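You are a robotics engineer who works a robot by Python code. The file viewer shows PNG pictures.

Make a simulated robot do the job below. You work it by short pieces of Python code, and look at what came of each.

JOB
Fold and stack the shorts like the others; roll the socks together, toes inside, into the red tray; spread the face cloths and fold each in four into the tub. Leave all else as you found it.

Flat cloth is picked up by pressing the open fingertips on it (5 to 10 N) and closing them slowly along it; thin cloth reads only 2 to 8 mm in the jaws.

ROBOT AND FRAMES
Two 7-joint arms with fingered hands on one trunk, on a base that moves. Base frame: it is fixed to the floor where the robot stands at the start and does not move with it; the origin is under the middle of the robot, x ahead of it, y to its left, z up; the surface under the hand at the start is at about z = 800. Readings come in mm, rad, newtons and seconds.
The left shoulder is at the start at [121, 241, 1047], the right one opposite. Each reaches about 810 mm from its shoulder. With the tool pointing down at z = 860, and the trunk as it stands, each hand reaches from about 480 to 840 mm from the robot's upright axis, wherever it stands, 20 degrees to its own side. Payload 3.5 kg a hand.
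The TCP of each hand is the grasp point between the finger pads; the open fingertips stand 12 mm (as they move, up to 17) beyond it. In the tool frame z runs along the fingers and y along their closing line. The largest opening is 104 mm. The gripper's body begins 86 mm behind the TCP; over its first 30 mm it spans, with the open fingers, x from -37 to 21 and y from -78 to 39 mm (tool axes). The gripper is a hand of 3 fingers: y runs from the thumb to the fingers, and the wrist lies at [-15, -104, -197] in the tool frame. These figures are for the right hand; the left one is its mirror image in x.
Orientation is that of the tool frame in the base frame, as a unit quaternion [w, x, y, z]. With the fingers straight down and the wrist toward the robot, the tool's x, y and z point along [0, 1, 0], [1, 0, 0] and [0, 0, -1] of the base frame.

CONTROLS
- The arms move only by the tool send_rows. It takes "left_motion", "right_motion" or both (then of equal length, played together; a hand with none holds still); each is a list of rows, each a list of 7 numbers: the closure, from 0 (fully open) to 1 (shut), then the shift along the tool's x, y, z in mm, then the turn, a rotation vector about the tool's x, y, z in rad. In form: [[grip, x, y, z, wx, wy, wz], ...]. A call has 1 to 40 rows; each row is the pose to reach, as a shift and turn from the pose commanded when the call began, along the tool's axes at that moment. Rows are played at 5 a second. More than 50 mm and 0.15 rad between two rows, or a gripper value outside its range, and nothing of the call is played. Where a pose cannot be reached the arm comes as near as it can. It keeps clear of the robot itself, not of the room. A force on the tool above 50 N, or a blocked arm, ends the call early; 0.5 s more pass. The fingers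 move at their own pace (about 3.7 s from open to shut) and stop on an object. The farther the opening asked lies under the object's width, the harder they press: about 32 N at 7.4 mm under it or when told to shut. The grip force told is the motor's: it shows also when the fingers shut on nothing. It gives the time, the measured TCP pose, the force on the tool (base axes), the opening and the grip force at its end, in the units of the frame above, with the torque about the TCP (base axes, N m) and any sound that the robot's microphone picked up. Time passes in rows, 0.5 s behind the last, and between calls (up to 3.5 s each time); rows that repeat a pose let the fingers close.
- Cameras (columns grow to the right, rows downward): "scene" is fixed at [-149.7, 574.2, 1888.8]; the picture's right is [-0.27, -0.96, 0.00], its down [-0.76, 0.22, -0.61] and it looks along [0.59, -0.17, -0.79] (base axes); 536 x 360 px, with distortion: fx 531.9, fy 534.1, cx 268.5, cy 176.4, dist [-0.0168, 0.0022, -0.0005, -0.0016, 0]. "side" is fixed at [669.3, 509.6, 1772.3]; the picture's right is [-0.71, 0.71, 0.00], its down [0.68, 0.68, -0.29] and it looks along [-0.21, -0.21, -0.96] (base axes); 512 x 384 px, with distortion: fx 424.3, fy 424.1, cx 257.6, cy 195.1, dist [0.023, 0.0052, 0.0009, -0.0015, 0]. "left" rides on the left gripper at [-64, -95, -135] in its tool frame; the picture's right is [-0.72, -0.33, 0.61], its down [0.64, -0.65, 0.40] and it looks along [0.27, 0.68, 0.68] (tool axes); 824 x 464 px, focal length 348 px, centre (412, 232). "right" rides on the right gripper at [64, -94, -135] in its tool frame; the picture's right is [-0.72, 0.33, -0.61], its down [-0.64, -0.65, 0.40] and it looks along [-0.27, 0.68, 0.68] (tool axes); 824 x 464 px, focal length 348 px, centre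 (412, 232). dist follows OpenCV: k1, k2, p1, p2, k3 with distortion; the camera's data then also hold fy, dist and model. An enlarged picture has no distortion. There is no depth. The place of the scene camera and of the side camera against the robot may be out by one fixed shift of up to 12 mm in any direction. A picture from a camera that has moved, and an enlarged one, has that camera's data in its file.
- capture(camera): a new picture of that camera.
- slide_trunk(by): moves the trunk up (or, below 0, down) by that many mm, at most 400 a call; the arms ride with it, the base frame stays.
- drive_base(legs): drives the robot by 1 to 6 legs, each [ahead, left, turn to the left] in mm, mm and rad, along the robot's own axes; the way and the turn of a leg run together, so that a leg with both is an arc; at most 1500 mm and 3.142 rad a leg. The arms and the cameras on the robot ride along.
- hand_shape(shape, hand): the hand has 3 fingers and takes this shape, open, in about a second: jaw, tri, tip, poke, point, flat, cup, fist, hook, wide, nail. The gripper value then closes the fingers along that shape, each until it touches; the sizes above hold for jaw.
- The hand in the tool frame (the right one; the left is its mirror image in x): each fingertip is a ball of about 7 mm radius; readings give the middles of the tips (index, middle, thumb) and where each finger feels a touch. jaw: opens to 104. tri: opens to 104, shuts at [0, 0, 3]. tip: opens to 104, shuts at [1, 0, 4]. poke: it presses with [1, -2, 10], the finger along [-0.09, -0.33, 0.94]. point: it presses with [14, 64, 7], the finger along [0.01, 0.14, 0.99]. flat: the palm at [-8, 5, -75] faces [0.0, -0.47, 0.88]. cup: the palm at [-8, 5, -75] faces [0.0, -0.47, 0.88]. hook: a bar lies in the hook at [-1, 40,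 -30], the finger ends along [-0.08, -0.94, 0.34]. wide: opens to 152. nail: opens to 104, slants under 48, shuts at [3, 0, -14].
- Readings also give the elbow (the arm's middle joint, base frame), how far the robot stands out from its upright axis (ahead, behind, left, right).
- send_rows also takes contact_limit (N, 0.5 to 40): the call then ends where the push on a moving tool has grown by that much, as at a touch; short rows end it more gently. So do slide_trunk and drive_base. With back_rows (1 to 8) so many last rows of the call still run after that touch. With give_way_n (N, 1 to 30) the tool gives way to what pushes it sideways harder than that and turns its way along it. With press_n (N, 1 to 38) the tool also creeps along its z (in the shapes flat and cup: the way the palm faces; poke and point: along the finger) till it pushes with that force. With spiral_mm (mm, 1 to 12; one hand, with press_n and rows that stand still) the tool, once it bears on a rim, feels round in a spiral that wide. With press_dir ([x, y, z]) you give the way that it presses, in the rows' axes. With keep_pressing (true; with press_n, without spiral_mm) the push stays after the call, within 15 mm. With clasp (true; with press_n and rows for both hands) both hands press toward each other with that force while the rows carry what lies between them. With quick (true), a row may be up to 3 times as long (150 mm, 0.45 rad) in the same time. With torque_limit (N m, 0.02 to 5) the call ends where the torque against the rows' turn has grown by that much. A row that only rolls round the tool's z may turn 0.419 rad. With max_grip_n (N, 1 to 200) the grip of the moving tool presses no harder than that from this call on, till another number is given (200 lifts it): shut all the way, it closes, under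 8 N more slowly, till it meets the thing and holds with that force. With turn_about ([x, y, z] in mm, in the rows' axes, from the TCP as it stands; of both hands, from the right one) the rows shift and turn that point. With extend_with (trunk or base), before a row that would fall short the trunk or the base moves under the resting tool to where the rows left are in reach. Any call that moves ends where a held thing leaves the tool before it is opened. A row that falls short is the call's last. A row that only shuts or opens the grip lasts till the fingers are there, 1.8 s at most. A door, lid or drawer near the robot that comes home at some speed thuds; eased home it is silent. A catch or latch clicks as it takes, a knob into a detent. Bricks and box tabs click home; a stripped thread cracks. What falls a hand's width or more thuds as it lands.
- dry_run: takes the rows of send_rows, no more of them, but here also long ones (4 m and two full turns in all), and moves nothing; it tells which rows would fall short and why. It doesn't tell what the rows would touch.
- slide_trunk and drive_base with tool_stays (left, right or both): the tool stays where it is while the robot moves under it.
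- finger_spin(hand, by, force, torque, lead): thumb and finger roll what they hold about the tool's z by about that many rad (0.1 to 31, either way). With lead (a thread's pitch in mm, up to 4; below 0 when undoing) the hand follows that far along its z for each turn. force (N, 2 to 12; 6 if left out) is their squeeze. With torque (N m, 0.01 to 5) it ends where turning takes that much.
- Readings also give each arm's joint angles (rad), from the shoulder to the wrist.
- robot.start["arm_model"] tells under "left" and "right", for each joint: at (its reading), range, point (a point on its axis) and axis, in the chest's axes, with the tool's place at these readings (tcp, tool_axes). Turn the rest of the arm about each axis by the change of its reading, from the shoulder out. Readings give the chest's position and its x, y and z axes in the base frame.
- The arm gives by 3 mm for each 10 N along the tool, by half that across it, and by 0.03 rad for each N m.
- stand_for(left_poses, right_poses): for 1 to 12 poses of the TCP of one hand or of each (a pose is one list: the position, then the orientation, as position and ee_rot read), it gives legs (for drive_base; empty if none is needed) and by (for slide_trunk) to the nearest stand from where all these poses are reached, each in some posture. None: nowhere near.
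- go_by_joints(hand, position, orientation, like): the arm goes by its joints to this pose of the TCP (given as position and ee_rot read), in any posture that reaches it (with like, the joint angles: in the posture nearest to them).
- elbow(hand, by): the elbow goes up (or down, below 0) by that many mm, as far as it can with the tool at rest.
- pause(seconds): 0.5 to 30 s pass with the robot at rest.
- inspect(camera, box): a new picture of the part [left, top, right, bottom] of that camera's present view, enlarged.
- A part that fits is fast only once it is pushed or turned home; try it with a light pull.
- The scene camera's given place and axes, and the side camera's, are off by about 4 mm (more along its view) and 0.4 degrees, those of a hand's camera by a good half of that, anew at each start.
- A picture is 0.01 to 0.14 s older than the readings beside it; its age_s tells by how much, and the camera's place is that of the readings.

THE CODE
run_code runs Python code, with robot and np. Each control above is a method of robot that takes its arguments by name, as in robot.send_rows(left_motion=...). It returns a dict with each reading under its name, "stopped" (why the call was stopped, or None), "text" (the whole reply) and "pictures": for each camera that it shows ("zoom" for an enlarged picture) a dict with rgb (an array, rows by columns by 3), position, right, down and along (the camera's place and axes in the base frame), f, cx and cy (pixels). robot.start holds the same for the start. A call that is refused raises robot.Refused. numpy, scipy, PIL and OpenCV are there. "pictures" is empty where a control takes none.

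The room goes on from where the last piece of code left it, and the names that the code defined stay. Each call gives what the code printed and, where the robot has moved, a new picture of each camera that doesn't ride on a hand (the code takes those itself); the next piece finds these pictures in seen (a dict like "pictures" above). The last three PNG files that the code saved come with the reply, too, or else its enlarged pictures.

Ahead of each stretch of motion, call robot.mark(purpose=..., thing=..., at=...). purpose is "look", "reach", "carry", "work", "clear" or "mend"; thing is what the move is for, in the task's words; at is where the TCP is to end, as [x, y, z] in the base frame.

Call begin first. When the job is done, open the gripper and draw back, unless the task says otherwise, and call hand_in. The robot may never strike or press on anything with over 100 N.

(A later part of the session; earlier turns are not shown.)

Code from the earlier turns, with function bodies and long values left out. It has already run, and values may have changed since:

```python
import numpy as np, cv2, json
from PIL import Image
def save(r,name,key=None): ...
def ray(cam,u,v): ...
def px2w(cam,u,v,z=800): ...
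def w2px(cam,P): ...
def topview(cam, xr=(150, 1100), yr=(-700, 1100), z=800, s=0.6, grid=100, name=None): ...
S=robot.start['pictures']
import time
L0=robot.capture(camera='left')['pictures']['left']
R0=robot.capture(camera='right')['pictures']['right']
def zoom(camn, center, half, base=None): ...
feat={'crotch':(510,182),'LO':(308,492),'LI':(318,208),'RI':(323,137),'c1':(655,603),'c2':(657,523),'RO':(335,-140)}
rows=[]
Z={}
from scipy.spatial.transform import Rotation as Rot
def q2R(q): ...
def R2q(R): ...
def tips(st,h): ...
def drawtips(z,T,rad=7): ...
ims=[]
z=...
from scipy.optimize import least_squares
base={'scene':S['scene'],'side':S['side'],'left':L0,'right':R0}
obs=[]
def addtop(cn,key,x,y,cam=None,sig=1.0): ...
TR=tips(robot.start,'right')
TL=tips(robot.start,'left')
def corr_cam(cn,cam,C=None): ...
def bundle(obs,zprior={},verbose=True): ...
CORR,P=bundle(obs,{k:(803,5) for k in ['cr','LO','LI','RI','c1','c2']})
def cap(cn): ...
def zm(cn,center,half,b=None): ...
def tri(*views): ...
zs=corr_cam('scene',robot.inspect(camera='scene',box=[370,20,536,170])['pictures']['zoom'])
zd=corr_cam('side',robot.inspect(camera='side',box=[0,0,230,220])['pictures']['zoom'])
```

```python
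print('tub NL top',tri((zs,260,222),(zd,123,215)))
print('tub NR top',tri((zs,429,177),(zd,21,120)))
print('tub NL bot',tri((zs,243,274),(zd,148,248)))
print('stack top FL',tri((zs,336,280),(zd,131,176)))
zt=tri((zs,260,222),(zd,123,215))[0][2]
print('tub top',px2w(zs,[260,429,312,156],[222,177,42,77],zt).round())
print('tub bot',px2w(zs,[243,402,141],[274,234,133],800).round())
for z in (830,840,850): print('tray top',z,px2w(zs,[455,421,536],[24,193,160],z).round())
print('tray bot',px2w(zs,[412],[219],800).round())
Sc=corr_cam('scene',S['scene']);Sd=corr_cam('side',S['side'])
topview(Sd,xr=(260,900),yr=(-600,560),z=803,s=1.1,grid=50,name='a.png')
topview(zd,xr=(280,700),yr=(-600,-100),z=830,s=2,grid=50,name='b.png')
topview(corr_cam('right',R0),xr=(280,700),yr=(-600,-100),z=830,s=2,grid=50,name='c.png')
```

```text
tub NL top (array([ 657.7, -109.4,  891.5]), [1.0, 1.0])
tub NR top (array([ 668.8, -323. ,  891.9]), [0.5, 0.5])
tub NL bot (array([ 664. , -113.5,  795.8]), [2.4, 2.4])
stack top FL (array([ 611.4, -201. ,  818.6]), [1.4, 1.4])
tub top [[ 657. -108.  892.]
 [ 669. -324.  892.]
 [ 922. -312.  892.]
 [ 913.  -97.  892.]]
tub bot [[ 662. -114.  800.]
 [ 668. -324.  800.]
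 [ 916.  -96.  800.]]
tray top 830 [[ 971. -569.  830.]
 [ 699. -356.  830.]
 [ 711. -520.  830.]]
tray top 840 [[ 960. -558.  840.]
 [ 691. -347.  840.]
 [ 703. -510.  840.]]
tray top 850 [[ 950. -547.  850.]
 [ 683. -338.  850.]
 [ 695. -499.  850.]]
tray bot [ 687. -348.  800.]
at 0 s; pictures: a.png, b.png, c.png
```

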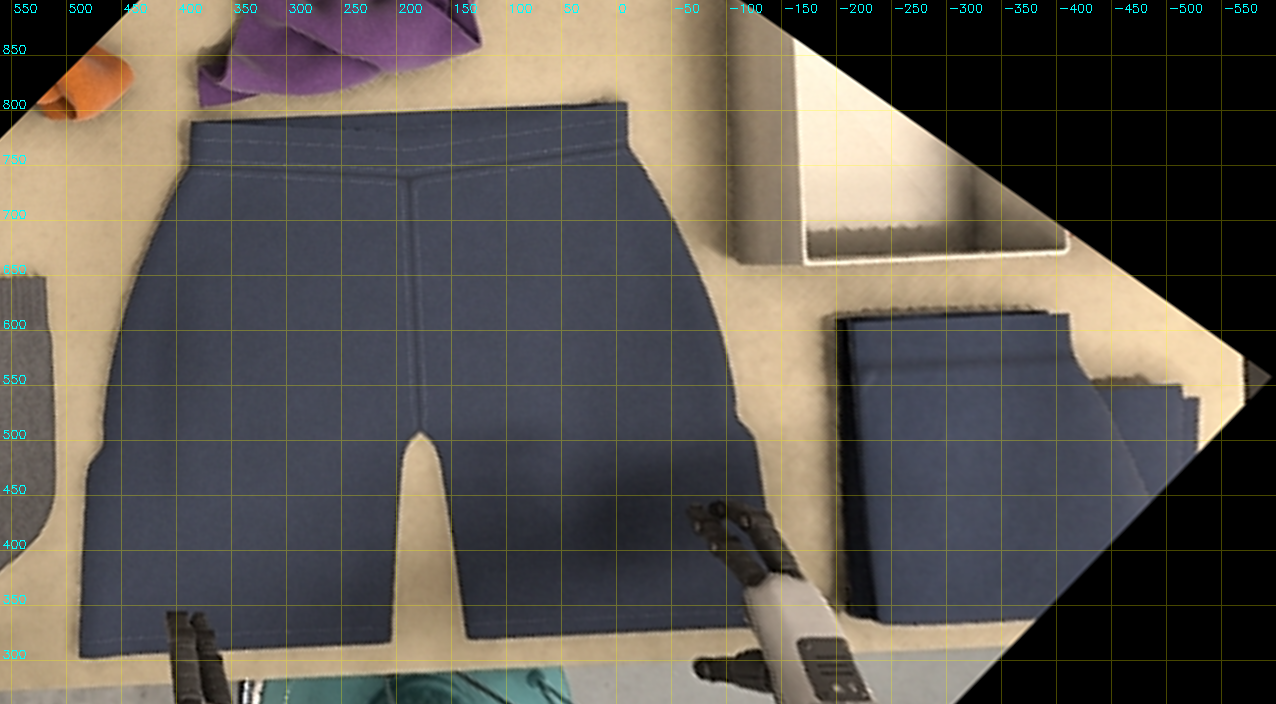

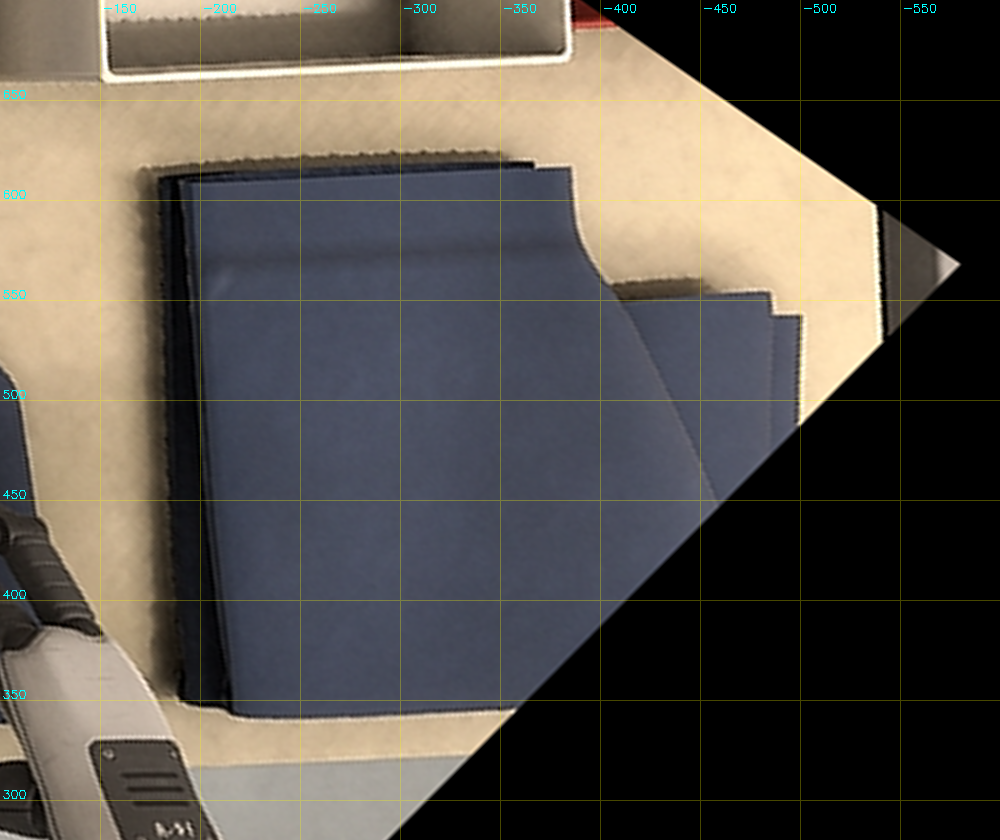

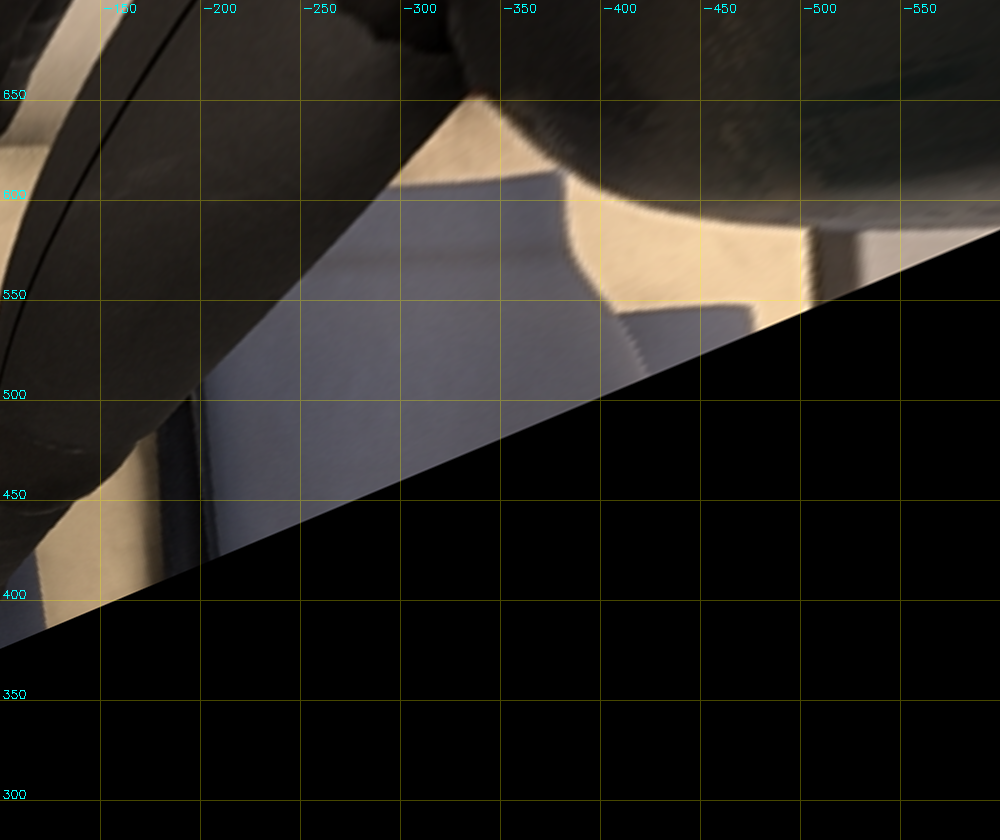

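```python
lib=r'''
import numpy as np
from scipy.spatial.transform import Rotation as Rot, Slerp
from scipy.interpolate import PchipInterpolator, CubicSpline
RD=np.array([[0,1,0],[1,0,0],[0,0,-1.]])
def Rz(a): return Rot.from_rotvec([0,0,np.radians(a)]).as_matrix()
def Rax(ax,a):
    ax=np.array(ax,float); return Rot.from_rotvec(ax/np.linalg.norm(ax)*np.radians(a)).as_matrix()
def ori(yaw,pitch=0,roll=0):
    # yaw: direction thumb->fingers (deg); pitch>0: fingers point ahead (along yaw); roll>0: fingers point to the left of yaw
    return Rz(yaw)@Rax([0,1,0],-pitch)@Rax([1,0,0],roll)@RD
def gv(gap): return float(np.clip(1-gap/104.,0,1))
ST={'s':robot.start}
def pose(h,st=None):
    st=st or ST['s']; return np.array(st[h+'_position'],float),q2R(st[h+'_ee_rot'])
GR={'left':0.,'right':0.}
def upd(r,show=True):
    if 'left_position' in r: ST['s']=r
    if show:
        print('t',r.get('time'),'stopped:',r.get('stopped'),'base',r.get('robot x, y, heading'))
        for h in('left','right'):
            print(' ',h,r[h+'_position'],'F',r[h+'_ft_force'],'gap',r[h+'_finger_gap'],'gf',r[h+'_grip_force'],'q',np.round(r[h+'_joint angles'],2).tolist())
        known=('time:','left_','right_','trunk travel','robot x','stands out','chest ','at ')
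        for l in r['text'].split('\n'):
            if l.strip() and (not l.startswith(known) or 'touch' in l): print('   >',l)
    return r
def torows(poses,p0,R0):
    return [[float(g)]+(R0.T@(p-p0)).round(2).tolist()+Rot.from_matrix(R0.T@R).as_rotvec().round(4).tolist() for p,R,g in poses]
def fixrv(rows):
    return rows
def curve(way):
    # way: list of (p,R,g); returns f(u), u in 0..len-1 (shape preserving)
    n=len(way); u=np.arange(n)
    P=np.array([w[0] for w in way],float); G=np.array([w[2] for w in way],float)
    fp=PchipInterpolator(u,P,axis=0) if n>2 else (lambda t:P[0]+(P[1]-P[0])*t)
    sl=Slerp(u,Rot.from_matrix(np.array([w[1] for w in way])))
    return lambda t:(np.array(fp(t)),sl(min(max(t,0),n-1)).as_matrix(),float(np.interp(t,u,G)))
def timeit(fs,U,v=40,w=0.13,dg=0.06,ramp=2.0,n=None):
    us=np.linspace(0,U,int(60*U)+1); S=[[f(u) for u in us] for f in fs]
    d=np.zeros(len(us)-1)
    for s in S:
        P=np.array([a[0] for a in s]); Rr=Rot.from_matrix(np.array([a[1] for a in s])); G=np.array([a[2] for a in s])
        vv=v if np.isscalar(v) else np.interp((us[1:]+us[:-1])/2,np.arange(len(v)),v)
        d=np.maximum(d,np.maximum(np.maximum(np.linalg.norm(np.diff(P,axis=0),axis=1)/vv,(Rr[:-1].inv()*Rr[1:]).magnitude()/w),np.abs(np.diff(G))/dg))
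    c=np.r_[0,np.cumsum(d+1e-9)]; L=c[-1]
    N=n or max(1,int(np.ceil(L+min(ramp,L)))); a=max(min(ramp,N/2),1e-6); t=np.arange(1,N+1,dtype=float)
    vm=L/(N-a); s=np.where(t<a,vm*t*t/2/a,np.where(t>N-a,L-vm*(N-t)**2/2/a,vm*(t-a/2)))
    uu=np.interp(s,c,us)
    return [[f(u) for u in uu] for f in fs]
def plan(left=None,right=None,start=None,**k):
    ways={}
    for h,wy in(('left',left),('right',right)):
        if wy is None: continue
        p,R=pose(h); cur=[(p,R,GR[h])] if not(start and h in start) else [start[h]]
        for a in wy:
            a=list(a)+[None]*(3-len(a))
            cur.append((np.array(a[0],float) if a[0] is not None else cur[-1][0],a[1] if a[1] is not None else cur[-1][1],a[2] if a[2] is not None else cur[-1][2]))
        ways[h]=cur
    U=max(len(x) for x in ways.values())-1
    fs=[]
    for h,x in ways.items():
        f=curve(x); m=(len(x)-1)/U; fs.append(lambda u,f=f,m=m:f(u*m))
    return dict(zip(ways,timeit(fs,U,**k)))
def play(pl,show=True,**k):
    N=len(next(iter(pl.values()))); i=0; r=None
    nch=int(np.ceil(N/40)); sz=int(np.ceil(N/nch))
    while i<N:
        j=min(N,i+sz)
        for h in pl:
            R0=pose(h)[1]
            for m in range(i,j):
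                if Rot.from_matrix(R0.T@pl[h][m][1]).magnitude()>3.0: j=m;break
        a={h+'_motion':torows(pl[h][i:j],*pose(h)) for h in pl}
        r=upd(robot.send_rows(**a,**k),show)
        for h in pl: GR[h]=pl[h][j-1][2]
        if r['stopped']: break
        i=j
    return r
def dry(pl,step=1,T=None):
    a={}
    for h in pl:
        ps=pl[h][::-1][::step][::-1]
        if T is not None: ps=[(T[0]@p+T[1],T[0]@R,g) for p,R,g in ps]
        a[h+'_motion']=torows(ps,*pose(h))
    return robot.dry_run(**a)['text']
def stand(st=None):
    x,y,a=(st or ST['s'])['robot x, y, heading']; return np.array([x,y,np.degrees(a)])
def standT(B,B0=None):
    # maps a world pose, as seen from stand B, to the same pose relative to stand B0 (present)
    B0=stand() if B0 is None else B0
    R=Rz(B0[2]-B[2]); return R,np.array([B0[0],B0[1],0])-R@np.array([B[0],B[1],0])
def leg(B,B0=None):
    # one arc that ends at stand B
    B0=stand() if B0 is None else B0
    d=Rz(-B0[2])@np.array([B[0]-B0[0],B[1]-B0[1],0]); th=np.radians(B[2]-B0[2])
    return d[:2],th
AM=robot.start['arm_model']
def fk(h,q):
    m=AM[h]; R=np.eye(3); t=np.zeros(3); pts=[];axs=[]
    for i in range(7):
        p=np.array(m['point'][i]); a=np.array(m['axis'][i]); a=a/np.linalg.norm(a)
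        pts.append(R@p+t); axs.append(R@a)
        d=q[i]-m['at'][i]; K=np.array([[0,-a[2],a[1]],[a[2],0,-a[0]],[-a[1],a[0],0]])
        Ri=np.eye(3)+np.sin(d)*K+(1-np.cos(d))*K@K
        t=t+R@(p-Ri@p); R=R@Ri
    return R@np.array(m['tcp'])+t,R@np.array(m['tool_axes']).T,np.array(pts),np.array(axs)
def chest(B=None,st=None):
    st=st or ST['s']; c=np.array(st['chest position']); A=np.array(st['chest axes']).T
    if B is None: return c,A
    R,t=standT(stand(st),B); return R@c+t,R@A
def ik(h,p,R,q0,ch,it=60,center=0.02):
    c,A=ch; pt=A.T@(p-c); Rt=A.T@R; q=np.array(q0,float); rg=np.array(AM[h]['range']); lo=rg[:,0]+.03; hi=rg[:,1]-.03; mid=(lo+hi)/2
    for k in range(it):
        pp,RR,pts,axs=fk(h,q)
        e=np.r_[(pt-pp)/300,Rot.from_matrix(Rt@RR.T).as_rotvec()]
        J=np.vstack([np.cross(axs,pp-pts).T/300,axs.T])
        free=np.ones(7)
        for _ in range(2):
            Jf=J*free; Ji=Jf.T@np.linalg.inv(Jf@Jf.T+1e-3*np.eye(6))
            x=(q-mid)/((hi-lo)/2)
            dq=Ji@e+(np.eye(7)-Ji@Jf)@(-center*x**3*free*(k<it-10))
            bad=((q<=lo)&(dq<0))|((q>=hi)&(dq>0))
            if not bad.any(): break
            free[bad]=0
        dq*=min(1,0.3/(np.abs(dq).max()+1e-9)); q=np.clip(q+dq,lo,hi)
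    pp,RR,pts,axs=fk(h,q)
    return q,np.linalg.norm(pt-pp),Rot.from_matrix(Rt@RR.T).magnitude(),pts@A.T+c
'''
open('lib.py','w').write(lib); exec(lib)
for h in('left','right'):
    p,R,pts,axs=fk(h,AM[h]['at']); print(h,((pts-p)@R).round(), (axs@R)[-1].round(3))
def P7(p,R): return [float(x) for x in p]+R2q(R)
r=robot.stand_for(left_poses=[P7([325,470,812],ori(-30))],right_poses=[P7([770,372,812],ori(30))]); print(r['text'])
r=robot.stand_for(right_poses=[P7([900,250,812],ori(0))]); print(r['text'])
r=robot.stand_for(right_poses=[P7([980,-241,812],ori(0))]); print(r['text'])
```

```text
left [[-239. -226.  -22.]
 [-172. -226.  -22.]
 [ -85. -248.  -12.]
 [ 126. -280.   -9.]
 [ 107. -219.  -78.]
 [  15. -104. -197.]
 [  15.  -71. -153.]] [ 0.    -0.602 -0.799]
right [[-183. -289.  -93.]
 [-250. -289.  -93.]
 [-268. -210. -132.]
 [-280.  -20. -228.]
 [-187.  -31. -227.]
 [ -15. -105. -197.]
 [ -15.  -71. -153.]] [0.    0.602 0.799]
legs: [[75.0, 75.0, 0.0], [0.0, 0.0, 1.047]]
by: 0.0
legs: [[75.0, 150.0, 0.0], [0.0, 0.0, 1.047]]
by: 0.0
legs: [[150.0, -150.0, 0.0], [0.0, 0.0, 1.047]]
by: 100.0
at 0 s; pictures: scene, side
```

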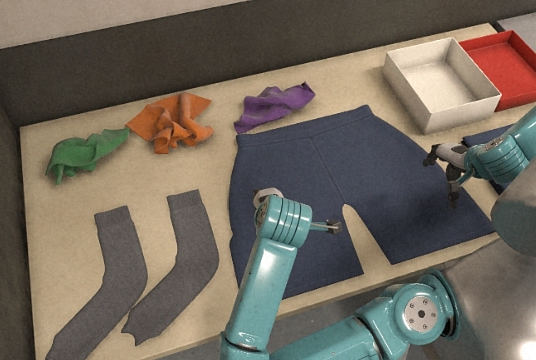

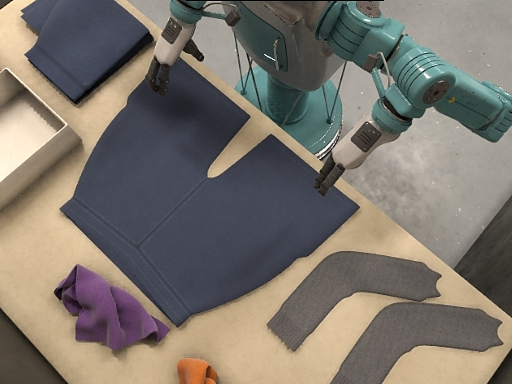

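```python
def test_fold(B0,B1,yl0,yl1,yr0,yr1,verbose=True):
    H=np.array([345,472,812.]);W=np.array([752,374,812.]);H2=np.array([369,-127,816.]);W2=np.array([767,3,816.])
    T0=standT(B0);T1=standT(B1)
    def t(T,p,R): return (T[0]@p+T[1],T[0]@R,0.)
    up=np.array([0,0,1.])
    L=[t(T0,H+60*up,ori(yl0)),t(T0,H,ori(yl0)),t(T0,H+[0,-150,140],ori((yl0+yl1)/2)),t(T1,H2+[0,100,100],ori(yl1)),t(T1,H2,ori(yl1))]
    Rr=[t(T0,W+60*up,ori(yr0)),t(T0,W,ori(yr0)),t(T0,W+[0,-40,100],ori(yr0)),t(T1,W2+[0,30,70],ori(yr1)),t(T1,W2,ori(yr1))]
    print(B0,B1,[a[0].round().tolist() for a in L],[a[0].round().tolist() for a in Rr])
    print(dry({'left':L,'right':Rr}))
t0=time.time()
test_fold((10,120,30),(10,-180,30),0,-30,20,20)
print(time.time()-t0)
test_fold((10,120,30),(10,-180,30),0,0,0,0)
test_fold((10,160,25),(10,-140,25),0,-45,10,10)
```

```text
(10, 120, 30) (10, -180, 30) [[462.0, 140.0, 872.0], [462.0, 140.0, 812.0], [387.0, 10.0, 952.0], [383.0, -44.0, 916.0], [333.0, -131.0, 816.0]] [[765.0, -149.0, 872.0], [765.0, -149.0, 812.0], [745.0, -183.0, 912.0], [758.0, -192.0, 886.0], [743.0, -218.0, 816.0]]
left hand would fall short: row 1, 3, 4, 5 (row 1: joint 4 at its end (1 is at the shoulder); short by 209.0 mm and 0.332 rad; the last pose is in reach with the trunk moved by 100.0 mm; with extend_with the robot looks for a place from which the rows are in reach)
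left fingertips at the last pose, as now bent (base frame): [[357.0, -184.0, 813.0], [372.0, -176.0, 812.0], [304.0, -79.0, 814.0]]
right fingertips at the last pose, as now bent (base frame): [[801.0, -223.0, 813.0], [799.0, -240.0, 812.0], [685.0, -208.0, 814.0]]
0.36568140983581543
(10, 120, 30) (10, -180, 30) [[462.0, 140.0, 872.0], [462.0, 140.0, 812.0], [387.0, 10.0, 952.0], [383.0, -44.0, 916.0], [333.0, -131.0, 816.0]] [[765.0, -149.0, 872.0], [765.0, -149.0, 812.0], [745.0, -183.0, 912.0], [758.0, -192.0, 886.0], [743.0, -218.0, 816.0]]
left hand would fall short: row 1, 3, 4, 5 (row 1: joint 4 at its end (1 is at the shoulder); short by 209.0 mm and 0.332 rad; the last pose is in reach with the trunk moved by 50.0 mm; with extend_with the robot looks for a place from which the rows are in reach)
left fingertips at the last pose, as now bent (base frame): [[380.0, -165.0, 813.0], [390.0, -151.0, 812.0], [282.0, -101.0, 814.0]]
right fingertips at the last pose, as now bent (base frame): [[796.0, -242.0, 813.0], [788.0, -257.0, 812.0], [692.0, -189.0, 814.0]]
(10, 160, 25) (10, -140, 25) [[432.0, 144.0, 872.0], [432.0, 144.0, 812.0], [368.0, 8.0, 952.0], [369.0, -47.0, 916.0], [327.0, -137.0, 816.0]] [[759.0, -117.0, 872.0], [759.0, -117.0, 812.0], [742.0, -154.0, 912.0], [755.0, -161.0, 886.0], [742.0, -188.0, 816.0]]
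left hand would fall short: row 1, 2, 3, 4, 5 (row 1: joint 4 at its end (1 is at the shoulder); short by 230.0 mm and 0.314 rad; the last pose is in reach with the trunk moved by 50.0 mm; with extend_with the robot looks for a place from which the rows are in reach)
left fingertips at the last pose, as now bent (base frame): [[341.0, -194.0, 813.0], [357.0, -189.0, 812.0], [306.0, -82.0, 814.0]]
right fingertips at the last pose, as now bent (base frame): [[800.0, -198.0, 813.0], [796.0, -215.0, 812.0], [685.0, -173.0, 814.0]]
at 0 s; pictures: scene, side
```

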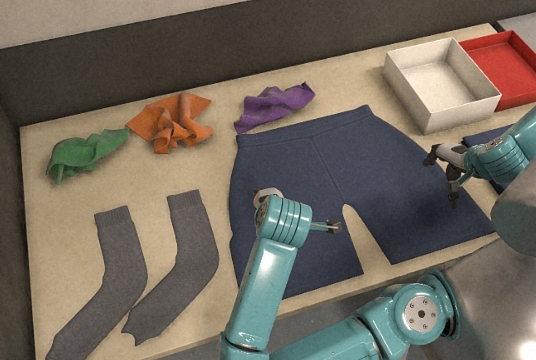

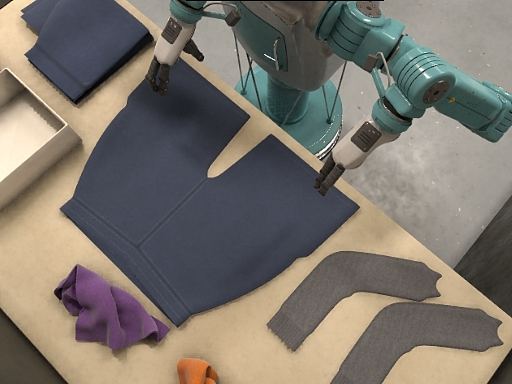

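```python
rng=np.random.default_rng(0)
def sols(h,p,R,ch=None,n=40):
    ch=ch or chest(); rg=np.array(AM[h]['range']); out=[]
    for i in range(n):
        q,e,er,pts=ik(h,np.array(p,float),R,rng.uniform(rg[:,0],rg[:,1]),ch,it=50,center=0.05)
        if e<2 and er<0.02:
            m=np.min(np.minimum(q-rg[:,0],rg[:,1]-q))
            if not any(np.abs(q-o[0]).max()<0.35 for o in out): out.append((q,m,pts))
    out.sort(key=lambda o:-o[1]); return out
for h,p,yw in [('left',(462,140,812),-30),('left',(387,10,952),-45),('left',(333,-131,816),-60),('left',(333,-131,816),-90),('right',(765,-149,812),-10),('left',(550,240,812),0)]:
    print(h,p,yw)
    for q,m,pts in sols(h,p,ori(yw),n=25)[:6]: print('  ',q.round(2),round(m,2),'elbow',pts[3].round(),'wrist',pts[5].round())
```

```text
left (462, 140, 812) -30
   [ 1.42  0.96 -1.25  2.4  -2.26  1.3  -2.24] 0.11 elbow [302. 472. 973.] wrist [ 379.  205. 1009.]
   [ 1.07  0.83 -0.85  2.4  -2.31  1.51 -2.43] 0.11 elbow [289. 449. 905.] wrist [ 379.  205. 1009.]
   [ 2.12  0.93 -2.02  2.4  -2.26  0.97 -1.94] 0.11 elbow [ 318.  467. 1087.] wrist [ 379.  205. 1009.]
   [-0.66  2.4   0.7   2.4  -2.36  0.73 -1.65] 0.11 elbow [ 324.  430. 1167.] wrist [ 379.  205. 1009.]
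   [ 0.78  0.54 -0.48  2.4   0.69 -1.78  0.44] 0.11 elbow [269. 385. 825.] wrist [ 379.  205. 1009.]
   [ 1.42  0.96 -1.25  2.4   0.88 -1.3   0.9 ] 0.11 elbow [302. 472. 973.] wrist [ 379.  205. 1009.]
left (387, 10, 952) -45
   [ 2.    0.5  -1.27  2.38 -1.8   1.45 -2.01] 0.14 elbow [ 395.  360. 1095.] wrist [ 324.   95. 1149.]
   [ 2.33  0.54 -1.57  2.38  1.43 -1.15  1.19] 0.13 elbow [ 365.  371. 1171.] wrist [ 324.   95. 1149.]
left (333, -131, 816) -60
   [ 1.74  0.02 -1.62  2.16  0.86 -1.31  1.17] 0.36 elbow [ 421.  217. 1010.] wrist [ 294.  -33. 1013.]
   [ 2.47 -0.19 -2.05  2.16  0.89 -0.67  1.78] 0.21 elbow [ 367.  159. 1204.] wrist [ 294.  -33. 1013.]
   [ 0.78 -0.23 -1.06  2.16  0.27 -1.92  0.29] 0.09 elbow [270. 147. 800.] wrist [ 294.  -33. 1013.]
left (333, -131, 816) -90
   [ 1.58  0.1  -1.47  2.04  1.13 -1.15  0.36] 0.47 elbow [413. 242. 966.] wrist [ 348.  -27. 1013.]
   [ 2.22 -0.   -1.97  2.04 -1.85  0.49 -2.45] 0.4 elbow [ 406.  214. 1145.] wrist [ 348.  -27. 1013.]
   [ 0.95 -0.13 -0.99  2.04  0.78 -1.75 -0.04] 0.26 elbow [316. 177. 824.] wrist [ 348.  -27. 1013.]
   [ 1.62  0.1  -1.5   2.04 -1.99  1.11 -2.76] 0.25 elbow [416. 243. 978.] wrist [ 348.  -27. 1013.]
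   [ 2.55 -0.19 -2.2   2.04  0.92 -0.12  1.3 ] 0.22 elbow [ 357.  162. 1220.] wrist [ 348.  -26. 1013.]
   [ 2.63 -0.24 -2.25  2.04 -0.09 -0.07  2.37] 0.16 elbow [ 340.  146. 1234.] wrist [ 348.  -26. 1013.]
right (765, -149, 812) -10
   [ 1.78  0.25 -1.55  0.89  1.   -1.1   0.95] 0.65 elbow [ 419. -288. 1024.] wrist [ 659. -146. 1009.]
   [ 1.82  0.25 -1.64  0.89 -2.07  1.07 -2.17] 0.65 elbow [ 420. -288. 1033.] wrist [ 659. -146. 1009.]
   [ 1.51  0.16 -0.87  0.89  0.47 -1.31  0.71] 0.56 elbow [ 411. -265.  963.] wrist [ 659. -146. 1009.]
   [ 1.35 -0.22  0.06  0.89 -0.33 -1.34  0.26] 0.18 elbow [ 393. -177.  930.] wrist [ 659. -146. 1009.]
   [ 2.12  0.09 -2.47  0.89  1.79 -0.71  1.04] 0.1 elbow [ 418. -251. 1104.] wrist [ 659. -146. 1009.]
   [ 1.36 -0.26  0.14  0.89  2.73  1.32 -2.92] 0.08 elbow [ 392. -168.  932.] wrist [ 660. -146. 1009.]
left (550, 240, 812) 0
   [ 1.82  1.06 -1.66  2.15 -2.26  1.22 -1.9 ] 0.36 elbow [ 294.  489. 1037.] wrist [ 446.  255. 1009.]
   [ 1.18  0.95 -0.89  2.15 -2.38  1.5  -2.17] 0.36 elbow [283. 472. 939.] wrist [ 446.  255. 1009.]
   [ 1.25  0.98 -0.99  2.15  0.78 -1.46  1.01] 0.36 elbow [285. 477. 953.] wrist [ 445.  255. 1009.]
   [-0.79  2.22  0.83  2.15 -2.22  0.95 -1.66] 0.35 elbow [ 305.  468. 1124.] wrist [ 446.  255. 1009.]
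   [-0.67  2.31  0.66  2.15  0.92 -0.85  1.57] 0.26 elbow [ 309.  453. 1153.] wrist [ 445.  255. 1009.]
   [ 0.74 -0.14  0.14  2.15 -0.12 -1.94 -0.21] 0.07 elbow [279. 202. 791.] wrist [ 446.  255. 1009.]
at 0 s; pictures: none, as the robot has not moved
```

```python
def ok(h,p,R):
    r=robot.stand_for(**{h+'_poses':[P7(p,R)]})
    return r.get('legs'),r.get('by')
t0=time.time()
for yw in(-30,-60,-90):
    for p in [(333,-131,816),(370,-131,816),(350,-60,816),(383,-44,916),(387,10,952),(462,140,812)]:
        print(yw,p,ok('left',p,ori(yw)))
print(time.time()-t0)
```

```text
-30 (333, -131, 816) ([], 100.0)
-30 (370, -131, 816) ([], 100.0)
-30 (350, -60, 816) ([], 100.0)
-30 (383, -44, 916) ([], 200.0)
-30 (387, 10, 952) ([], 100.0)
-30 (462, 140, 812) ([], 0.0)
-60 (333, -131, 816) ([], 100.0)
-60 (370, -131, 816) ([], 100.0)
-60 (350, -60, 816) ([], 100.0)
-60 (383, -44, 916) ([[0.0, -75.0, 0.0]], 0.0)
-60 (387, 10, 952) ([], 0.0)
-60 (462, 140, 812) ([], 0.0)
-90 (333, -131, 816) ([], 100.0)
-90 (370, -131, 816) ([], 100.0)
-90 (350, -60, 816) ([], 100.0)
-90 (383, -44, 916) ([[-75.0, 0.0, 0.0]], 0.0)
-90 (387, 10, 952) ([], 0.0)
-90 (462, 140, 812) ([], 0.0)
2.678504228591919
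at 0 s; pictures: scene, side
```

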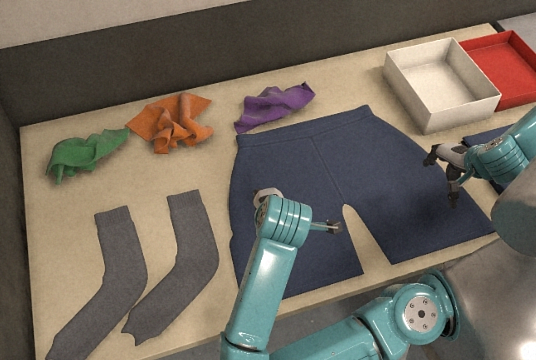

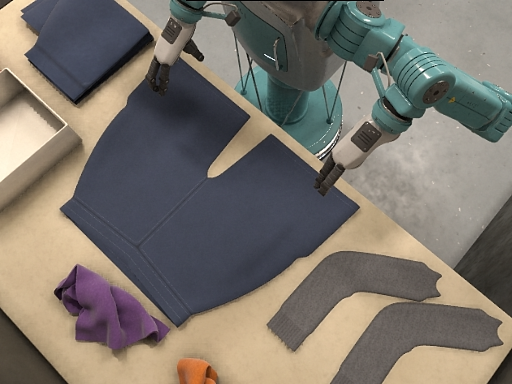

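```python
def ok2(pl,Rl,pr,Rr):
    r=robot.stand_for(left_poses=[P7(pl,Rl)],right_poses=[P7(pr,Rr)]); return r.get('legs'),r.get('by')
for x in(700,740,770,800,820):
    print(x,[ok2(p,ori(-60),(x,-220,816),ori(0)) for p in[(333,-131,816),(400,-131,816),(450,-131,816)]])
for x in (780,800,810,820,840,860):
    print(x,dry({'right':[(np.array([x,-241,816.]),ori(0),0)]}).split('\n')[0][:260])
```

```text
700 [([[0.0, 75.0, 0.0]], 0.0), ([[75.0, 75.0, 0.0]], 0.0), ([[75.0, 0.0, 0.0]], 100.0)]
740 [([[0.0, 0.0, 0.524]], 100.0), ([[75.0, 75.0, 0.0]], 0.0), ([[75.0, -150.0, 0.0]], 0.0)]
770 [([[75.0, -225.0, 0.0], [0.0, 0.0, 0.524]], 100.0), ([[75.0, 75.0, 0.0]], 0.0), ([[150.0, 75.0, 0.0]], 100.0)]
800 [([[75.0, -300.0, 0.0], [0.0, 0.0, 0.524]], 0.0), ([[75.0, 0.0, 0.0], [0.0, 0.0, 0.524]], 100.0), ([[75.0, -75.0, 0.0], [0.0, 0.0, 0.524]], 0.0)]
820 [([[75.0, -300.0, 0.0], [0.0, 0.0, 0.524]], 0.0), ([[75.0, -75.0, 0.0], [0.0, 0.0, 0.524]], 100.0), ([[75.0, -75.0, 0.0], [0.0, 0.0, 0.524]], 0.0)]
780 every row is in reach
800 every row is in reach
810 every row is in reach
820 right hand would fall short: row 1 (row 1: joint 7 at its end (1 is at the shoulder); short by 15.0 mm and 0.0 rad; the last pose is in reach with the trunk moved by -50.0 mm; with extend_with the robot looks for a place from which the rows are in reach)
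840 right hand would fall short: row 1 (row 1: the arm is stretched; short by 40.0 mm and 0.0 rad; the last pose is in reach with the trunk moved by -100.0 mm; with extend_with the robot looks for a place from which the rows are in reach)
860 right hand would fall short: row 1 (row 1: the arm is stretched; short by 62.0 mm and 0.0 rad; no clear posture reaches the last pose from here; it does with the base 100.0 mm ahead and 0.0 to the left; with extend_with the robot looks for a place from which t
at 0 s; pictures: scene, side
```

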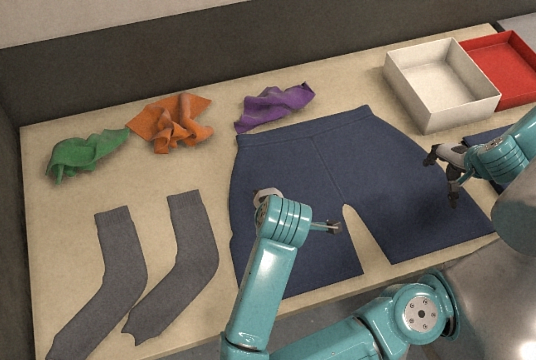

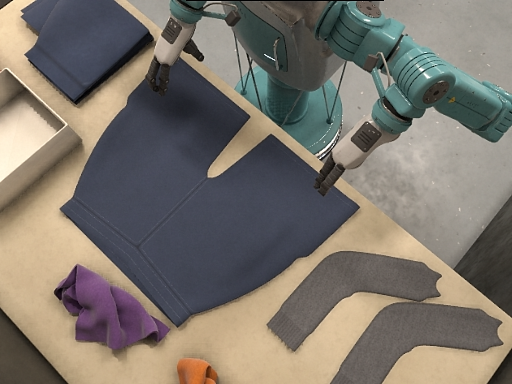

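```python
My=np.diag([1,-1,1.]);Mx=np.diag([-1,1,1.])
def mirror(pl):
    o={}
    for h,ps in pl.items():
        o['left' if h=='right' else 'right']=[(My@p,My@R@Mx,g) for p,R,g in ps]
    return o
def short(t): return ' | '.join(l[:230] for l in t.split('\n') if 'fingertips' not in l)
for yw in(0,-30,-60,-90):
  for x,y in[(330,-130),(360,-130),(390,-130),(330,-50),(360,-50),(390,-50),(420,-50)]:
    pl=mirror({'left':[(np.array([430,-20,900.]),ori(yw/2),0),(np.array([x,y,880.]),ori(yw),0),(np.array([x,y,816.]),ori(yw),0)],
               'right':[(np.array([500,-400,1000.]),ori(0),0),(np.array([700,-300,900.]),ori(0),0),(np.array([760,-200,816.]),ori(0),0)]})
    print(yw,x,y,short(dry(pl)))
```

```text
ose; with extend_with the robot looks for a place from which the ro | right hand would fall short: row 2, 3 (row 2: the arm would meet the robot's body; short by 13.0 mm and 0.0 rad; the last pose is in reach with the trunk moved by 150.0 mm; with extend_with the robot looks for a place from which t
0 360 -50 left hand would fall short: row 3 (row 3: joint 1, 2 at its end (1 is at the shoulder); short by 53.0 mm and 0.0 rad; another posture of the arm reaches the last pose; with extend_with the robot looks for a place from which the ro | right hand would fall short: row 3 (row 3: the arm would meet the robot's body; short by 28.0 mm and 0.0 rad; the last pose is in reach with the trunk moved by 100.0 mm; with extend_with the robot looks for a place from which the 
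0 390 -50 left hand would fall short: row 3 (row 3: joint 1, 2 at its end (1 is at the shoulder); short by 53.0 mm and 0.0 rad; another posture of the arm reaches the last pose; with extend_with the robot looks for a place from which the ro
0 420 -50 left hand would fall short: row 3 (row 3: joint 1, 2 at its end (1 is at the shoulder); short by 53.0 mm and 0.0 rad; another posture of the arm reaches the last pose; with extend_with the robot looks for a place from which the ro
-30 330 -130 left hand would fall short: row 3 (row 3: joint 1, 2 at its end (1 is at the shoulder); short by 53.0 mm and 0.0 rad; another posture of the arm reaches the last pose; with extend_with the robot looks for a place from which the ro | right hand would fall short: row 3 (row 3: the arm would meet the robot's body; short by 31.0 mm and 0.0 rad; the last pose is in reach with the trunk moved by -100.0 mm; with extend_with the robot looks for a place from which the
-30 360 -130 left hand would fall short: row 3 (row 3: joint 1, 2 at its end (1 is at the shoulder); short by 53.0 mm and 0.0 rad; another posture of the arm reaches the last pose; with extend_with the robot looks for a place from which the ro
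-30 390 -130 left hand would fall short: row 3 (row 3: joint 1, 2 at its end (1 is at the shoulder); short by 53.0 mm and 0.0 rad; another posture of the arm reaches the last pose; with extend_with the robot looks for a place from which the ro
-30 330 -50 left hand would fall short: row 3 (row 3: joint 1, 2 at its end (1 is at the shoulder); short by 53.0 mm and 0.0 rad; another posture of the arm reaches the last pose; with extend_with the robot looks for a place from which the ro | right hand would fall short: row 2, 3 (row 2: the arm would meet the robot's body; short by 25.0 mm and 0.07 rad; the last pose is in reach with the trunk moved by 100.0 mm; with extend_with the robot looks for a place from which 
-30 360 -50 left hand would fall short: row 3 (row 3: joint 1, 2 at its end (1 is at the shoulder); short by 53.0 mm and 0.0 rad; another posture of the arm reaches the last pose; with extend_with the robot looks for a place from which the ro | right hand would fall short: row 3 (row 3: the arm would meet the robot's body; short by 51.0 mm and 0.0 rad; the last pose is in reach with the trunk moved by 50.0 mm; with extend_with the robot looks for a place from which the r
-30 390 -50 left hand would fall short: row 3 (row 3: joint 1, 2 at its end (1 is at the shoulder); short by 53.0 mm and 0.0 rad; another posture of the arm reaches the last pose; with extend_with the robot looks for a place from which the ro
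-30 420 -50 left hand would fall short: row 3 (row 3: joint 1, 2 at its end (1 is at the shoulder); short by 53.0 mm and 0.0 rad; another posture of the arm reaches the last pose; with extend_with the robot looks for a place from which the ro
-60 330 -130 left hand would fall short: row 3 (row 3: joint 1, 2 at its end (1 is at the shoulder); short by 53.0 mm and 0.0 rad; another posture of the arm reaches the last pose; with extend_with the robot looks for a place from which the ro | right hand would fall short: row 2, 3 (row 2: the arm would meet the robot's body; short by 15.0 mm and 0.052 rad; the last pose is in reach with the trunk moved by 100.0 mm; with extend_with the robot looks for a place from which
-60 360 -130 left hand would fall short: row 3 (row 3: joint 1, 2 at its end (1 is at the shoulder); short by 53.0 mm and 0.0 rad; another posture of the arm reaches the last pose; with extend_with the robot looks for a place from which the ro
-60 390 -130 left hand would fall short: row 3 (row 3: joint 1, 2 at its end (1 is at the shoulder); short by 53.0 mm and 0.0 rad; another posture of the arm reaches the last pose; with extend_with the robot looks for a place from which the ro
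-60 330 -50 left hand would fall short: row 3 (row 3: joint 1, 2 at its end (1 is at the shoulder); short by 53.0 mm and 0.0 rad; another posture of the arm reaches the last pose; with extend_with the robot looks for a place from which the ro | right hand would fall short: row 2, 3 (row 2: the arm would meet the robot's body; short by 27.0 mm and 0.14 rad; the last pose is in reach with the trunk moved by 100.0 mm; with extend_with the robot looks for a place from which 
-60 360 -50 left hand would fall short: row 3 (row 3: joint 1, 2 at its end (1 is at the shoulder); short by 53.0 mm and 0.0 rad; another posture of the arm reaches the last pose; with extend_with the robot looks for a place from which the ro | right hand would fall short: row 3 (row 3: the arm would meet the robot's body; short by 23.0 mm and 0.0 rad; the last pose is in reach with the trunk moved by 50.0 mm; with extend_with the robot looks for a place from which the r
-60 390 -50 left hand would fall short: row 3 (row 3: joint 1, 2 at its end (1 is at the shoulder); short by 53.0 mm and 0.0 rad; another posture of the arm reaches the last pose; with extend_with the robot looks for a place from which the ro
-60 420 -50 left hand would fall short: row 3 (row 3: joint 1, 2 at its end (1 is at the shoulder); short by 53.0 mm and 0.0 rad; another posture of the arm reaches the last pose; with extend_with the robot looks for a place from which the ro
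-90 330 -130 left hand would fall short: row 3 (row 3: joint 1, 2 at its end (1 is at the shoulder); short by 53.0 mm and 0.0 rad; another posture of the arm reaches the last pose; with extend_with the robot looks for a place from which the ro
-90 360 -130 left hand would fall short: row 3 (row 3: joint 1, 2 at its end (1 is at the shoulder); short by 53.0 mm and 0.0 rad; another posture of the arm reaches the last pose; with extend_with the robot looks for a place from which the ro
-90 390 -130 left hand would fall short: row 3 (row 3: joint 1, 2 at its end (1 is at the shoulder); short by 53.0 mm and 0.0 rad; another posture of the arm reaches the last pose; with extend_with the robot looks for a place from which the ro
-90 330 -50 left hand would fall short: row 3 (row 3: joint 1, 2 at its end (1 is at the shoulder); short by 53.0 mm and 0.0 rad; another posture of the arm reaches the last pose; with extend_with the robot looks for a place from which the ro
-90 360 -50 left hand would fall short: row 3 (row 3: joint 1, 2 at its end (1 is at the shoulder); short by 53.0 mm and 0.0 rad; another posture of the arm reaches the last pose; with extend_with the robot looks for a place from which the ro
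-90 390 -50 left hand would fall short: row 3 (row 3: joint 1, 2 at its end (1 is at the shoulder); short by 53.0 mm and 0.0 rad; another posture of the arm reaches the last pose; with extend_with the robot looks for a place from which the ro
-90 420 -50 left hand would fall short: row 3 (row 3: joint 1, 2 at its end (1 is at the shoulder); short by 53.0 mm and 0.0 rad; another posture of the arm reaches the last pose; with extend_with the robot looks for a place from which the ro | right hand would fall short: row 2, 3 (row 2: joint 7 at its end (1 is at the shoulder); short by 3.0 mm and 0.07 rad; another posture of the arm reaches the last pose; with extend_with the robot looks for a place from which the r
at 0 s; pictures: scene, side
```

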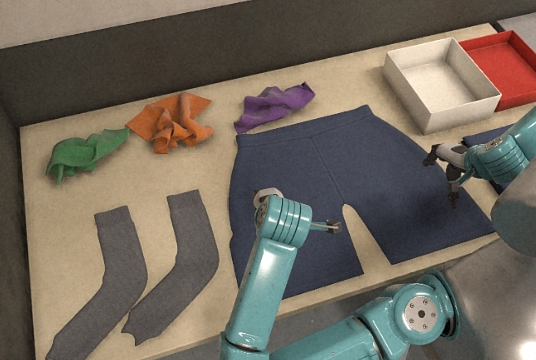

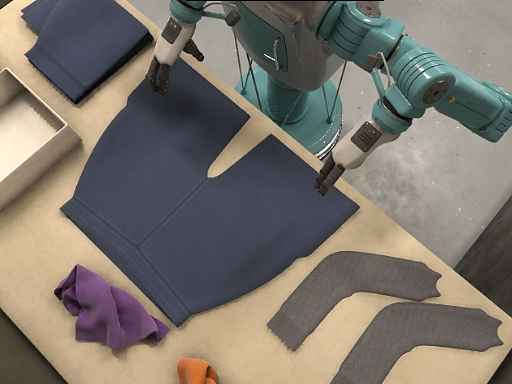

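```python
za=corr_cam('side',robot.inspect(camera='side',box=[200,0,400,170])['pictures']['zoom'])
zb=corr_cam('scene',robot.inspect(camera='scene',box=[330,210,536,360])['pictures']['zoom'])
for z,n in((za,'a.png'),(zb,'b.png')):
    im=(255*(z['rgb']/255.)**0.7).astype(np.uint8); im=cv2.resize(im,None,fx=2,fy=2,interpolation=cv2.INTER_CUBIC)
    for zz,rr,col in[(800,150,(255,0,0)),(800,200,(255,255,0)),(250,240,(0,0,255))]:
        a=np.linspace(0,2*np.pi,90); uv=w2px(z,np.stack([rr*np.cos(a),rr*np.sin(a),0*a+zz],1))*2
        for u in uv: cv2.circle(im,(int(u[0]),int(u[1])),1,col,-1)
    Image.fromarray(im).save(n)
```

```text
at 0 s; pictures: a.png, b.png
```

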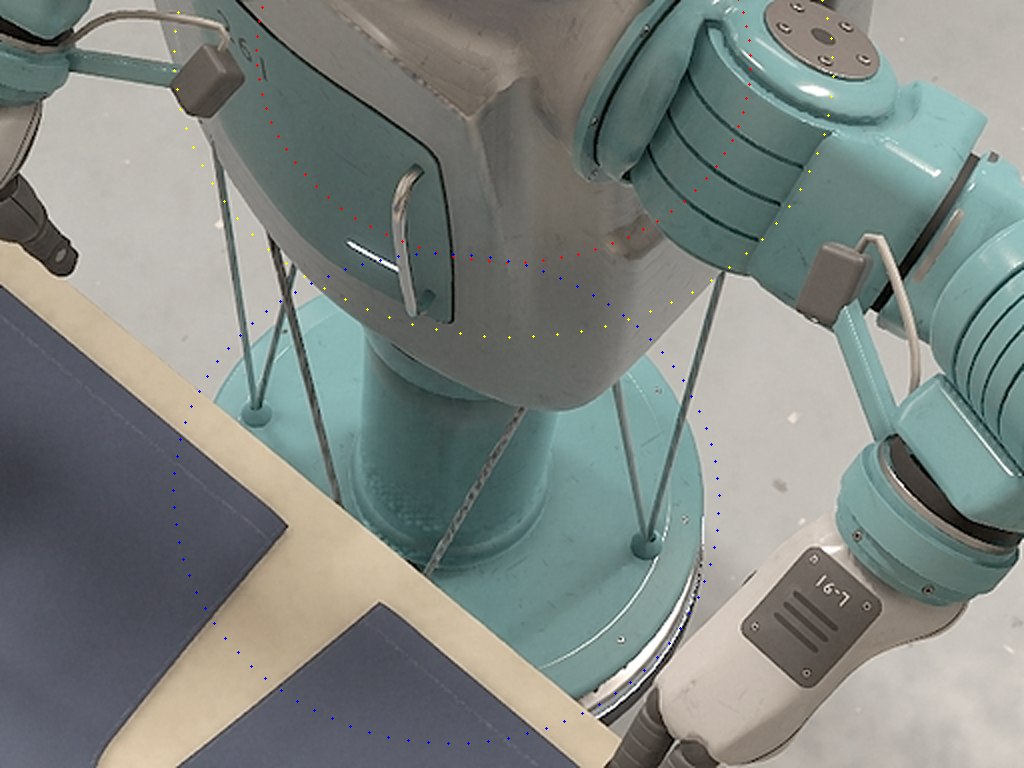

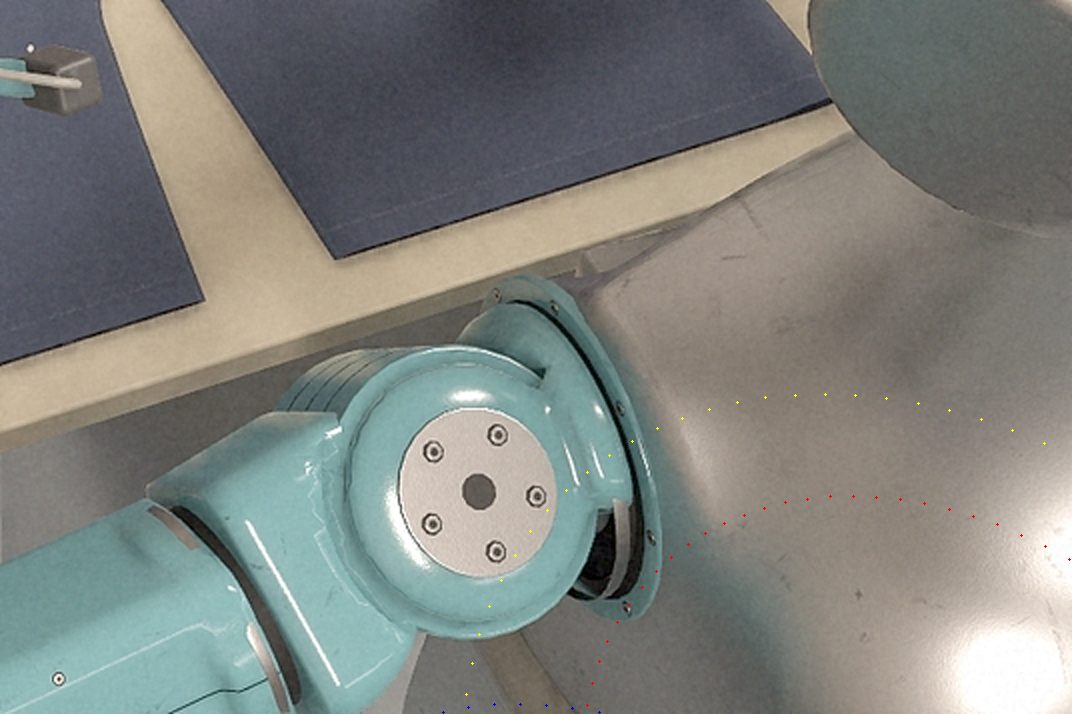

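```python
def follow(h,seq,q0,verbose=True,n=6):
    # seq: list of (p,R,stand)
    q=np.array(q0,float); prev=None; out=[]; rg=np.array(AM[h]['range'])
    for p,R,B in seq:
        T=standT(B); pp=T[0]@np.array(p,float)+T[1]; RR=T[0]@R
        if prev is None: prev=(pp,RR)
        f=curve([(prev[0],prev[1],0),(pp,RR,0)])
        for u in np.linspace(0,1,n+1)[1:]:
            a=f(u); q,e,er,pts=ik(h,a[0],a[1],q,chest(),it=25,center=0.1)
        prev=(pp,RR); out.append(q.copy())
        if verbose: print(h,pp.round(),'q',q.round(2),'m',np.min(np.minimum(q-rg[:,0],rg[:,1]-q)).round(2),'err',round(e),round(er,2),'elb',pts[3].round(),'wr',pts[5].round())
    return out
B0=(25,130,30);B1=(25,-170,30)
H=np.array([335,452,812.]);W=np.array([762,356,812.]);H2=np.array([359,-112,816.]);W2=np.array([775,22,816.])
seqL=[(H+[0,0,80],ori(-88),B0),(H,ori(-88),B0),(H+[0,-150,150],ori(-88),B0),(H2+[0,115,130],ori(-88),B1),(H2,ori(-88),B1)]
seqR=[(W+[0,0,80],ori(92),B0),(W,ori(92),B0),(W+[0,-30,80],ori(92),B0),(W2+[0,10,80],ori(92),B1),(W2,ori(92),B1)]
for q0 in([1.5,.8,-1.3,2.3,.9,-1.3,0],[1.5,.8,-1.3,2.3,-2.2,1.3,-2.9]): follow('left',seqL,q0);print()
for q0 in([1.8,.25,-1.6,.9,-2,1.1,-2.8],[1.8,.25,-1.6,.9,1,-1.1,0]): follow('right',seqR,q0);print()
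```

```text
left [426. 127. 892.] q [ 1.59  0.79 -1.09  1.96  2.01 -1.5  -0.87] m 0.51 err 0 0.0 elb [347. 436. 999.] wr [ 488.  212. 1089.]
left [426. 127. 812.] q [ 1.42  0.8  -1.15  1.96  1.86 -1.41 -0.98] m 0.55 err 0 0.0 elb [333. 439. 960.] wr [ 488.  212. 1009.]
left [350.  -3. 962.] q [ 1.8   0.41 -1.1   2.05  1.97 -1.39 -0.37] m 0.46 err 0 0.0 elb [ 408.  336. 1042.] wr [ 413.   82. 1159.]
left [372. -14. 946.] q [ 1.77  0.37 -1.14  1.97  1.93 -1.39 -0.44] m 0.54 err 0 0.0 elb [ 411.  326. 1032.] wr [ 434.   71. 1143.]
left [ 314. -114.  816.] q [ 1.56  0.1  -1.42  1.95  1.5  -1.16 -0.28] m 0.51 err 0 0.0 elb [411. 244. 961.] wr [ 377.  -29. 1013.]

left [426. 127. 892.] q [ 2.82  0.24 -2.54  2.07 -2.83 -0.66 -1.88] m 0.03 err 106 0.07 elb [ 311.  296. 1277.] wr [ 444.  127. 1097.]
left [426. 127. 812.] q [ 2.57  0.26 -2.54  2.13 -2.83 -0.36 -2.05] m 0.03 err 109 0.14 elb [ 360.  303. 1223.] wr [ 432.  132. 1012.]
left [350.  -3. 962.] q [ 2.94  0.17 -2.4   2.03 -2.83 -0.78 -1.66] m 0.03 err 6 0.02 elb [ 281.  273. 1302.] wr [ 420.   81. 1153.]
left [372. -14. 946.] q [ 2.9   0.12 -2.41  1.97 -2.83 -0.77 -1.67] m 0.03 err 0 0.0 elb [ 292.  257. 1296.] wr [ 434.   71. 1143.]
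left [ 314. -114.  816.] q [ 2.62 -0.26 -2.31  1.95 -2.51 -0.33 -1.91] m 0.15 err 0 0.0 elb [ 341.  144. 1231.] wr [ 377.  -29. 1013.]

right [ 747. -170.  892.] q [ 2.38  0.7  -2.25  1.45 -1.54  0.52 -2.97] m 0.03 err 91 0.61 elb [ 342. -417. 1154.] wr [ 587. -293. 1098.]
right [ 747. -170.  812.] q [ 2.36  0.58 -2.49  1.41 -1.55  0.27 -2.97] m 0.03 err 104 0.58 elb [ 361. -392. 1154.] wr [ 597. -296. 1040.]
right [ 732. -196.  892.] q [ 2.61  0.79 -2.49  1.54 -1.53  0.48 -2.97] m 0.03 err 151 0.71 elb [ 300. -443. 1184.] wr [ 557. -351. 1122.]
right [ 746. -198.  896.] q [ 2.62  0.8  -2.49  1.51 -1.52  0.5  -2.97] m 0.03 err 169 0.76 elb [ 297. -445. 1184.] wr [ 559. -362. 1131.]
right [ 741. -206.  816.] q [ 2.29  0.72 -2.24  1.44 -1.72  0.35 -2.97] m 0.03 err 97 0.62 elb [ 348. -422. 1131.] wr [ 590. -303. 1057.]

right [ 747. -170.  892.] q [ 1.8   0.17 -0.74  0.36  1.29 -1.41 -0.98] m 0.33 err 11 0.01 elb [ 422. -271. 1050.] wr [ 700. -268. 1088.]
right [ 747. -170.  812.] q [ 1.65  0.15 -0.61  0.36  1.18 -1.32 -1.06] m 0.33 err 11 0.01 elb [ 420. -269. 1007.] wr [ 700. -267. 1009.]
right [ 732. -196.  892.] q [ 1.77  0.21 -0.6   0.41  1.19 -1.47 -1.01] m 0.37 err 0 0.0 elb [ 420. -287. 1044.] wr [ 696. -296. 1089.]
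right [ 746. -198.  896.] q [ 1.91  0.11 -0.56  0.07  1.14 -1.41 -1.17] m 0.04 err 12 0.01 elb [ 421. -259. 1086.] wr [ 698. -295. 1092.]
right [ 741. -206.  816.] q [ 1.77  0.13 -0.54  0.07  1.15 -1.31 -1.26] m 0.04 err 7 0.01 elb [ 423. -264. 1045.] wr [ 698. -304. 1013.]
at 0 s; pictures: none, as the robot has not moved
```

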